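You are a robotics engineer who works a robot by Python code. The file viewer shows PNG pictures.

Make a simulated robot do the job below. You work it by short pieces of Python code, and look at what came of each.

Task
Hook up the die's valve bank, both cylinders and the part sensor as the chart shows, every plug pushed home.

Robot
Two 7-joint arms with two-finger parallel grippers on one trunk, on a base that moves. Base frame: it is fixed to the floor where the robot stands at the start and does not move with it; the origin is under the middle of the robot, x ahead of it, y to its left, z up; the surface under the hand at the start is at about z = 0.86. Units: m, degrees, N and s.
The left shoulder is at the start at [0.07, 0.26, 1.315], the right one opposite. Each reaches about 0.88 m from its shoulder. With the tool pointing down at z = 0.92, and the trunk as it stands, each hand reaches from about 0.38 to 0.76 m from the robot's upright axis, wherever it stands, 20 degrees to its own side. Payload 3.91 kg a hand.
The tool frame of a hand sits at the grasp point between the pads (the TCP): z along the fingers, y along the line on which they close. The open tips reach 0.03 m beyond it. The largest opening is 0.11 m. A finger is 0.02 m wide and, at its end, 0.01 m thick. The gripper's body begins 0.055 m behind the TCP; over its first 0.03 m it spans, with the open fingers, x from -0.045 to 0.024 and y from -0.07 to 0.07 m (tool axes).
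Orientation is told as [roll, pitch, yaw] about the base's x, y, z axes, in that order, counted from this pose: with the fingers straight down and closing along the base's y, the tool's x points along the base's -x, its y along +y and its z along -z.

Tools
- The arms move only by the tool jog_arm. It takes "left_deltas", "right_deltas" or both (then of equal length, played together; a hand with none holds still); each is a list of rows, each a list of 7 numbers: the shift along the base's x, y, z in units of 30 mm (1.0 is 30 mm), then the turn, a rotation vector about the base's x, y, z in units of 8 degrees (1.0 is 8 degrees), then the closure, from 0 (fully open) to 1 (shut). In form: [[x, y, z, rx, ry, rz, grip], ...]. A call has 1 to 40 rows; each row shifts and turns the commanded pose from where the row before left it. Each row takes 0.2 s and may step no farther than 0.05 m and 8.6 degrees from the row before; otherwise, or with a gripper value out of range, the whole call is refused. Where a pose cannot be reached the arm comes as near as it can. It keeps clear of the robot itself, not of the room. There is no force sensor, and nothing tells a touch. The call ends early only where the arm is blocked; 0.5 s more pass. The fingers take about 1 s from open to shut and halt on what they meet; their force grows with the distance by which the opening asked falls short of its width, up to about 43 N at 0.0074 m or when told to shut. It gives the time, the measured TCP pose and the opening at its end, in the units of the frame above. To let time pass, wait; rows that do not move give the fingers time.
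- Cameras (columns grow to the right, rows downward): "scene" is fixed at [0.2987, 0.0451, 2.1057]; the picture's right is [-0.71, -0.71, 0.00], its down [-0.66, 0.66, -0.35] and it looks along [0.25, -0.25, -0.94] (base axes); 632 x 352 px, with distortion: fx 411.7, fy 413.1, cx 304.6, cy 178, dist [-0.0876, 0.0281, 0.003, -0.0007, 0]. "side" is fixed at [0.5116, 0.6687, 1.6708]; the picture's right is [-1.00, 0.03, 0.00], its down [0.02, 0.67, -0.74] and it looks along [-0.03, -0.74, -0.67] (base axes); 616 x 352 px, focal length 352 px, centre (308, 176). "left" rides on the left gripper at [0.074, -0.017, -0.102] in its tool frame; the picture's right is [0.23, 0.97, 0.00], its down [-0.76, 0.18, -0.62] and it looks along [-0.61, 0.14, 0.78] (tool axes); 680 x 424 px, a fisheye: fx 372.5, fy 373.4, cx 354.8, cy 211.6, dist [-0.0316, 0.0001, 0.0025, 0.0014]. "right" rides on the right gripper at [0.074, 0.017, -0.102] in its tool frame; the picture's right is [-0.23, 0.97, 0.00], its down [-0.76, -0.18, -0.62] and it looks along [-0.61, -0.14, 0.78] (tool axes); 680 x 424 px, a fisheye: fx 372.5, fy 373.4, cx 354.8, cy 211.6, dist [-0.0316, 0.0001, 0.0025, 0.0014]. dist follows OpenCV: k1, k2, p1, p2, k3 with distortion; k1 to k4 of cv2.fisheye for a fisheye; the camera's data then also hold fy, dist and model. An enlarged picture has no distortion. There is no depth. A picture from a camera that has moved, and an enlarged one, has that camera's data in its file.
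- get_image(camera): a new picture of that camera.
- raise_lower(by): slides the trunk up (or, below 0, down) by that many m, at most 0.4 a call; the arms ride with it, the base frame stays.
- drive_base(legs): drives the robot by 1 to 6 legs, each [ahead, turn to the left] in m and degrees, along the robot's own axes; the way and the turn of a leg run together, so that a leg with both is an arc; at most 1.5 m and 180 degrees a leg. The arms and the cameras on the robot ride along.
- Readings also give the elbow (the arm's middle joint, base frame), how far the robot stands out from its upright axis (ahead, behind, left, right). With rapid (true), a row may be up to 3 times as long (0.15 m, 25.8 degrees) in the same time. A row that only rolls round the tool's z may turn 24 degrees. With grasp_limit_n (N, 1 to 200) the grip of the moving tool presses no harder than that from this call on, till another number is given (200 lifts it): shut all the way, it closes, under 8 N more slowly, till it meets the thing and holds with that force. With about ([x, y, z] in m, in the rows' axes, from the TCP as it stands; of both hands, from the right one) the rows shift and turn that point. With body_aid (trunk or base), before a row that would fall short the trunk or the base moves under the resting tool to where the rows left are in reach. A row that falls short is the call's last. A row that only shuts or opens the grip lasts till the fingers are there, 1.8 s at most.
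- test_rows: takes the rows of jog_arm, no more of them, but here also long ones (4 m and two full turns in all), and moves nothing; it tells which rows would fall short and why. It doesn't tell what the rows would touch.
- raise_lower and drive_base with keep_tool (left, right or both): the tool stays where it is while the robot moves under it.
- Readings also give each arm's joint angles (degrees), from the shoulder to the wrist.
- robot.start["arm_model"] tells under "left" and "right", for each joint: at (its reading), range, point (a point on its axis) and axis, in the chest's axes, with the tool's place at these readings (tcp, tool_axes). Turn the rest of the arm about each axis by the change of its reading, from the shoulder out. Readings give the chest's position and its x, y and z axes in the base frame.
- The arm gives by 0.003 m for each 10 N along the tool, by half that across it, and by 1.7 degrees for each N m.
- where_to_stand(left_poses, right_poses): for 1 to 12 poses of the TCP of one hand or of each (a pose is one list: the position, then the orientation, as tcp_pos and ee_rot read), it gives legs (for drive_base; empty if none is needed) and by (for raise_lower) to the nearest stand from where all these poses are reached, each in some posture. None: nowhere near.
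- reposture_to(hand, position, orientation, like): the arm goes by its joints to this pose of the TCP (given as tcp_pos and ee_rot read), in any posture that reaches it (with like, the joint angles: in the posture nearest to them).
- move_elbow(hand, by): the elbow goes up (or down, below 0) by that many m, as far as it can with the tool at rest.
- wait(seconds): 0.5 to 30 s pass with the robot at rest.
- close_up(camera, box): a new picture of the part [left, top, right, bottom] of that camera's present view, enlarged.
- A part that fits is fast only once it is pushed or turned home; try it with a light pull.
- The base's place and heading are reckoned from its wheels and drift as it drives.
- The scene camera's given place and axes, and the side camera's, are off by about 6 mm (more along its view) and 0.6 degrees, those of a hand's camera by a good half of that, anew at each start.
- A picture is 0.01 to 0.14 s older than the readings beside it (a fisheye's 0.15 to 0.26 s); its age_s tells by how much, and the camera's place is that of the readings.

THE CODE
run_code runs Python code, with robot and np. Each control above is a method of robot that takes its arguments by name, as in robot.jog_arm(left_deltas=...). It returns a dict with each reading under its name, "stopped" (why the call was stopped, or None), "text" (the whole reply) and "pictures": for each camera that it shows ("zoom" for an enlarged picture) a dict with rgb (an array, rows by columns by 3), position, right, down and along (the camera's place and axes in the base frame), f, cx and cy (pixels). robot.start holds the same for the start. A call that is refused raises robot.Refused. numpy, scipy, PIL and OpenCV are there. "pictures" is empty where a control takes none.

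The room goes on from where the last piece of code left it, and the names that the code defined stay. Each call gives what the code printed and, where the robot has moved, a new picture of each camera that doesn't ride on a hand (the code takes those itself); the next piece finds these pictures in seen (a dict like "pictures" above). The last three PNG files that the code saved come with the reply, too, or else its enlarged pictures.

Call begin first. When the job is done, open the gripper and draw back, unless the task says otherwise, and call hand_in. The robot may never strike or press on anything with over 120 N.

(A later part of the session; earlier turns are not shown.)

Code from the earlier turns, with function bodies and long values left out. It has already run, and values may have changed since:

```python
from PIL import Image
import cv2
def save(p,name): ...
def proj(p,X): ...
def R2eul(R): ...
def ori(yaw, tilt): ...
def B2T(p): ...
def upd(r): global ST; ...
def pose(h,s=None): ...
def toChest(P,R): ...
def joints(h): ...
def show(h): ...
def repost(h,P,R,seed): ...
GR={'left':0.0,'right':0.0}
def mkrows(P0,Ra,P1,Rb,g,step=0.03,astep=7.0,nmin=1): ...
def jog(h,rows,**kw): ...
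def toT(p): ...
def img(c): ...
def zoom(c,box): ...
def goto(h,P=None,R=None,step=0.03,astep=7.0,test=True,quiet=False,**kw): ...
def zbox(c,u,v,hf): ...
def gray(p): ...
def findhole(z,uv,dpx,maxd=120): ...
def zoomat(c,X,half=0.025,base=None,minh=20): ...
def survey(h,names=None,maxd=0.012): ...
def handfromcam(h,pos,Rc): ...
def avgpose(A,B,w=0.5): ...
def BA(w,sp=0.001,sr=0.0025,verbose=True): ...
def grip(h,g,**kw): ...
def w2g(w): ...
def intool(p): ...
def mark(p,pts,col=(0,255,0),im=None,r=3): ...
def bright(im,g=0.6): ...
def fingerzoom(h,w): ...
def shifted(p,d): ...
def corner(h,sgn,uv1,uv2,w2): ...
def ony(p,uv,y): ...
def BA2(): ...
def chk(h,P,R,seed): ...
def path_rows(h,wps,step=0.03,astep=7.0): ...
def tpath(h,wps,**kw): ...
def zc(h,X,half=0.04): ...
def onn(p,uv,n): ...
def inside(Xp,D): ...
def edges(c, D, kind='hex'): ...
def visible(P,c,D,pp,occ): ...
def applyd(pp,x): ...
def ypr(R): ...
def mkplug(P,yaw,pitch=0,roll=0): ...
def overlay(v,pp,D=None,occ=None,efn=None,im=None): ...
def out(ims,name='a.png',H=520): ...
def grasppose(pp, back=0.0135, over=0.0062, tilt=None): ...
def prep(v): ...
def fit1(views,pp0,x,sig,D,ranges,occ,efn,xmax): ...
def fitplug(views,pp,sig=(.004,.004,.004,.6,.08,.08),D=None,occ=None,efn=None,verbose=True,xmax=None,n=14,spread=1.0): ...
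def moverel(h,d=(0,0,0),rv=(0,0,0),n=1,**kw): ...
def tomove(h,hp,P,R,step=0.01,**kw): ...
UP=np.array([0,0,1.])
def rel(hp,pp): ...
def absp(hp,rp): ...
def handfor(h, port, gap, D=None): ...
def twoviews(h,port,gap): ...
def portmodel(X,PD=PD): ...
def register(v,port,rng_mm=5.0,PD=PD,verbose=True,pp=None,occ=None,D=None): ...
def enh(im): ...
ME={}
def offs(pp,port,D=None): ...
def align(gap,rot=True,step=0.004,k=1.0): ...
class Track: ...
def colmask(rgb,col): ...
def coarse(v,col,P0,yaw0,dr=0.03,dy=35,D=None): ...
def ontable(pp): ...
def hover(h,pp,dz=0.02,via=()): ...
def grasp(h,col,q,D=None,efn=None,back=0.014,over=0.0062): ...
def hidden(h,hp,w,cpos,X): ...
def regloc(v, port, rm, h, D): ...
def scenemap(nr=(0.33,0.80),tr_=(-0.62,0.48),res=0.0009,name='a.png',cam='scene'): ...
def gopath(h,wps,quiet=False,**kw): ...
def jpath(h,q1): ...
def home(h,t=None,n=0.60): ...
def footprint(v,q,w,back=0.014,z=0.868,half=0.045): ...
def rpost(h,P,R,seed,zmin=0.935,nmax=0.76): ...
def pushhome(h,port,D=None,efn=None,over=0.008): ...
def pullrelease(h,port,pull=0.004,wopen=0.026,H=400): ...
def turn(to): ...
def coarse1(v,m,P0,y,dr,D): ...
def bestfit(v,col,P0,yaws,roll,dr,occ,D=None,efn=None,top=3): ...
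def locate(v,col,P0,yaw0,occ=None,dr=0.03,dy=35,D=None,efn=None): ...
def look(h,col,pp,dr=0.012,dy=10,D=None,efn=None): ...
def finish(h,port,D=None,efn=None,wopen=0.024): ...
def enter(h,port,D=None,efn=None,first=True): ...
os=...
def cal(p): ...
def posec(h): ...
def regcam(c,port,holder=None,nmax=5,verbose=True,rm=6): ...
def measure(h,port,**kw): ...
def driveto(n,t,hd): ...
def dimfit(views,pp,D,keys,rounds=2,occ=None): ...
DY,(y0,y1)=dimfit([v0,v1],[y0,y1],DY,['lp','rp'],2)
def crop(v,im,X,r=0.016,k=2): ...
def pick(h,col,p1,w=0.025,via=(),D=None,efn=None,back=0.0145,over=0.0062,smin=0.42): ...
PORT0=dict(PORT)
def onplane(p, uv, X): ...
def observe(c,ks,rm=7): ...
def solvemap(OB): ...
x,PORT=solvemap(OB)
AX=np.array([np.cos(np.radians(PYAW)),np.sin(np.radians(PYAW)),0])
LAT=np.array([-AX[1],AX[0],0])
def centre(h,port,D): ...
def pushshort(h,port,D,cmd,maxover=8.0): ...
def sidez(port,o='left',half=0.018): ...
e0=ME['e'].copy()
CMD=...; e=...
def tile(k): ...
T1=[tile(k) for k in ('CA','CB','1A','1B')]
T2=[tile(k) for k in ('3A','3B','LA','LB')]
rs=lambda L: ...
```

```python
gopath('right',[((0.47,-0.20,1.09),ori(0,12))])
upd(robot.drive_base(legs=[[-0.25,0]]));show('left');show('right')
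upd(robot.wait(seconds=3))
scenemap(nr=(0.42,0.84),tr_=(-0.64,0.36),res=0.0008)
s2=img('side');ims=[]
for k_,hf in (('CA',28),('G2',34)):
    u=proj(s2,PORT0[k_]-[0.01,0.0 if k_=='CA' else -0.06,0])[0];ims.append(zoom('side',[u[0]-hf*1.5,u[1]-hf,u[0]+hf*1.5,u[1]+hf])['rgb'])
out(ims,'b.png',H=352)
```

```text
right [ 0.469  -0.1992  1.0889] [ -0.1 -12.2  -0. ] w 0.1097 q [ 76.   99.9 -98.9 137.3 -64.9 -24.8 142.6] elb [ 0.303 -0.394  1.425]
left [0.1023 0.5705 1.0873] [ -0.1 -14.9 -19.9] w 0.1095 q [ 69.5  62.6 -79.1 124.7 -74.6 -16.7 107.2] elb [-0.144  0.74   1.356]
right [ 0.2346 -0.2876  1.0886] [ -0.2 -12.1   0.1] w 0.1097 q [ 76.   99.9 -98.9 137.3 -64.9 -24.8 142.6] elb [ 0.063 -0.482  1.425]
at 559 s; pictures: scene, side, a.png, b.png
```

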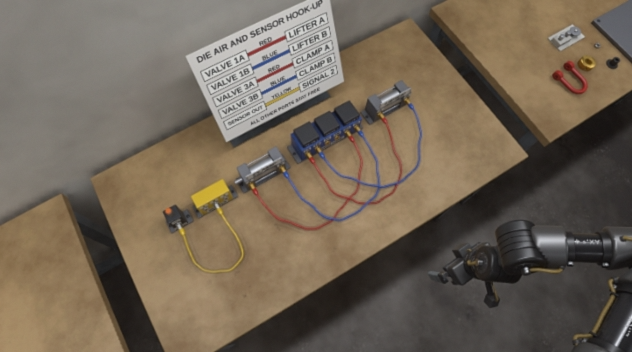

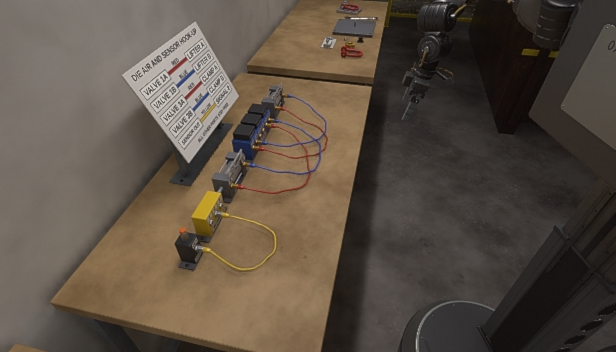

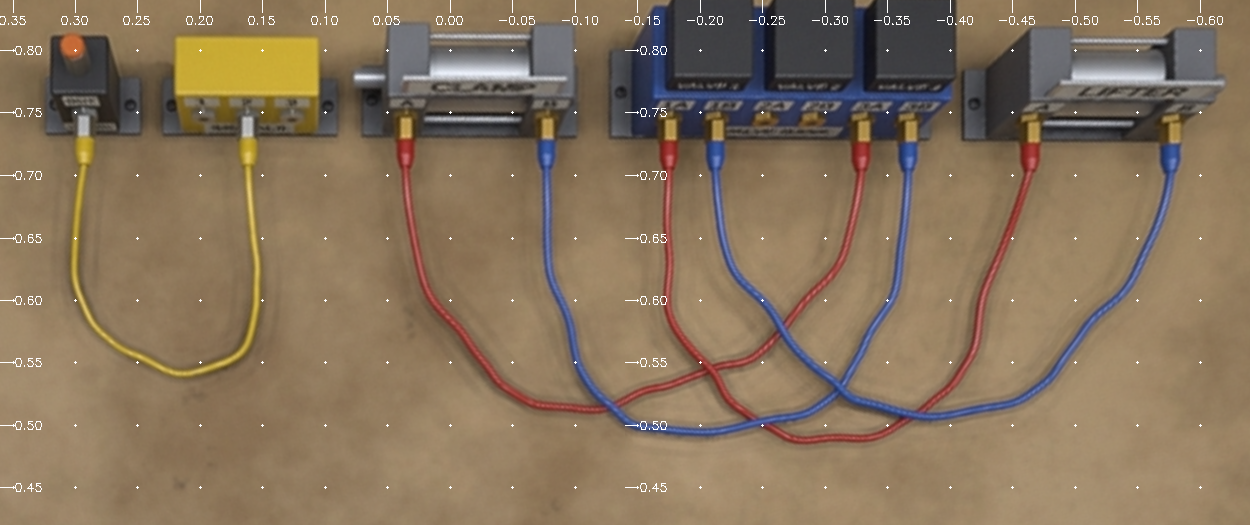

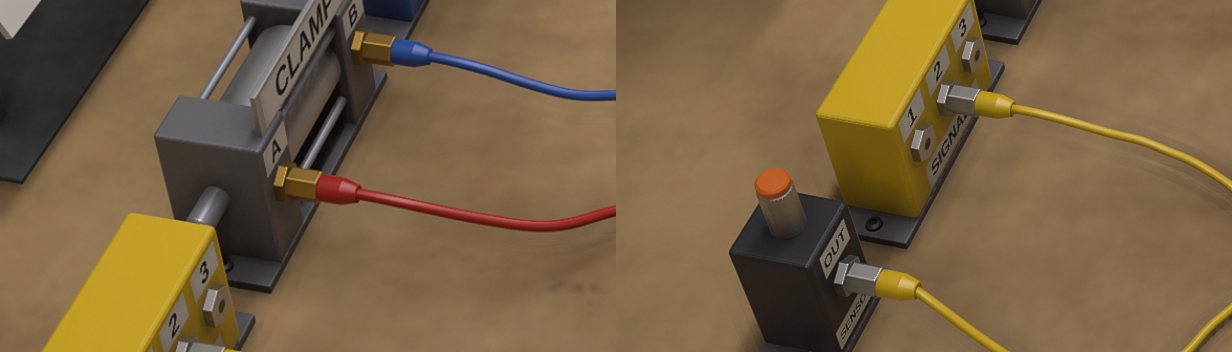

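Request:
hand_in()

```text
Handed in.
```

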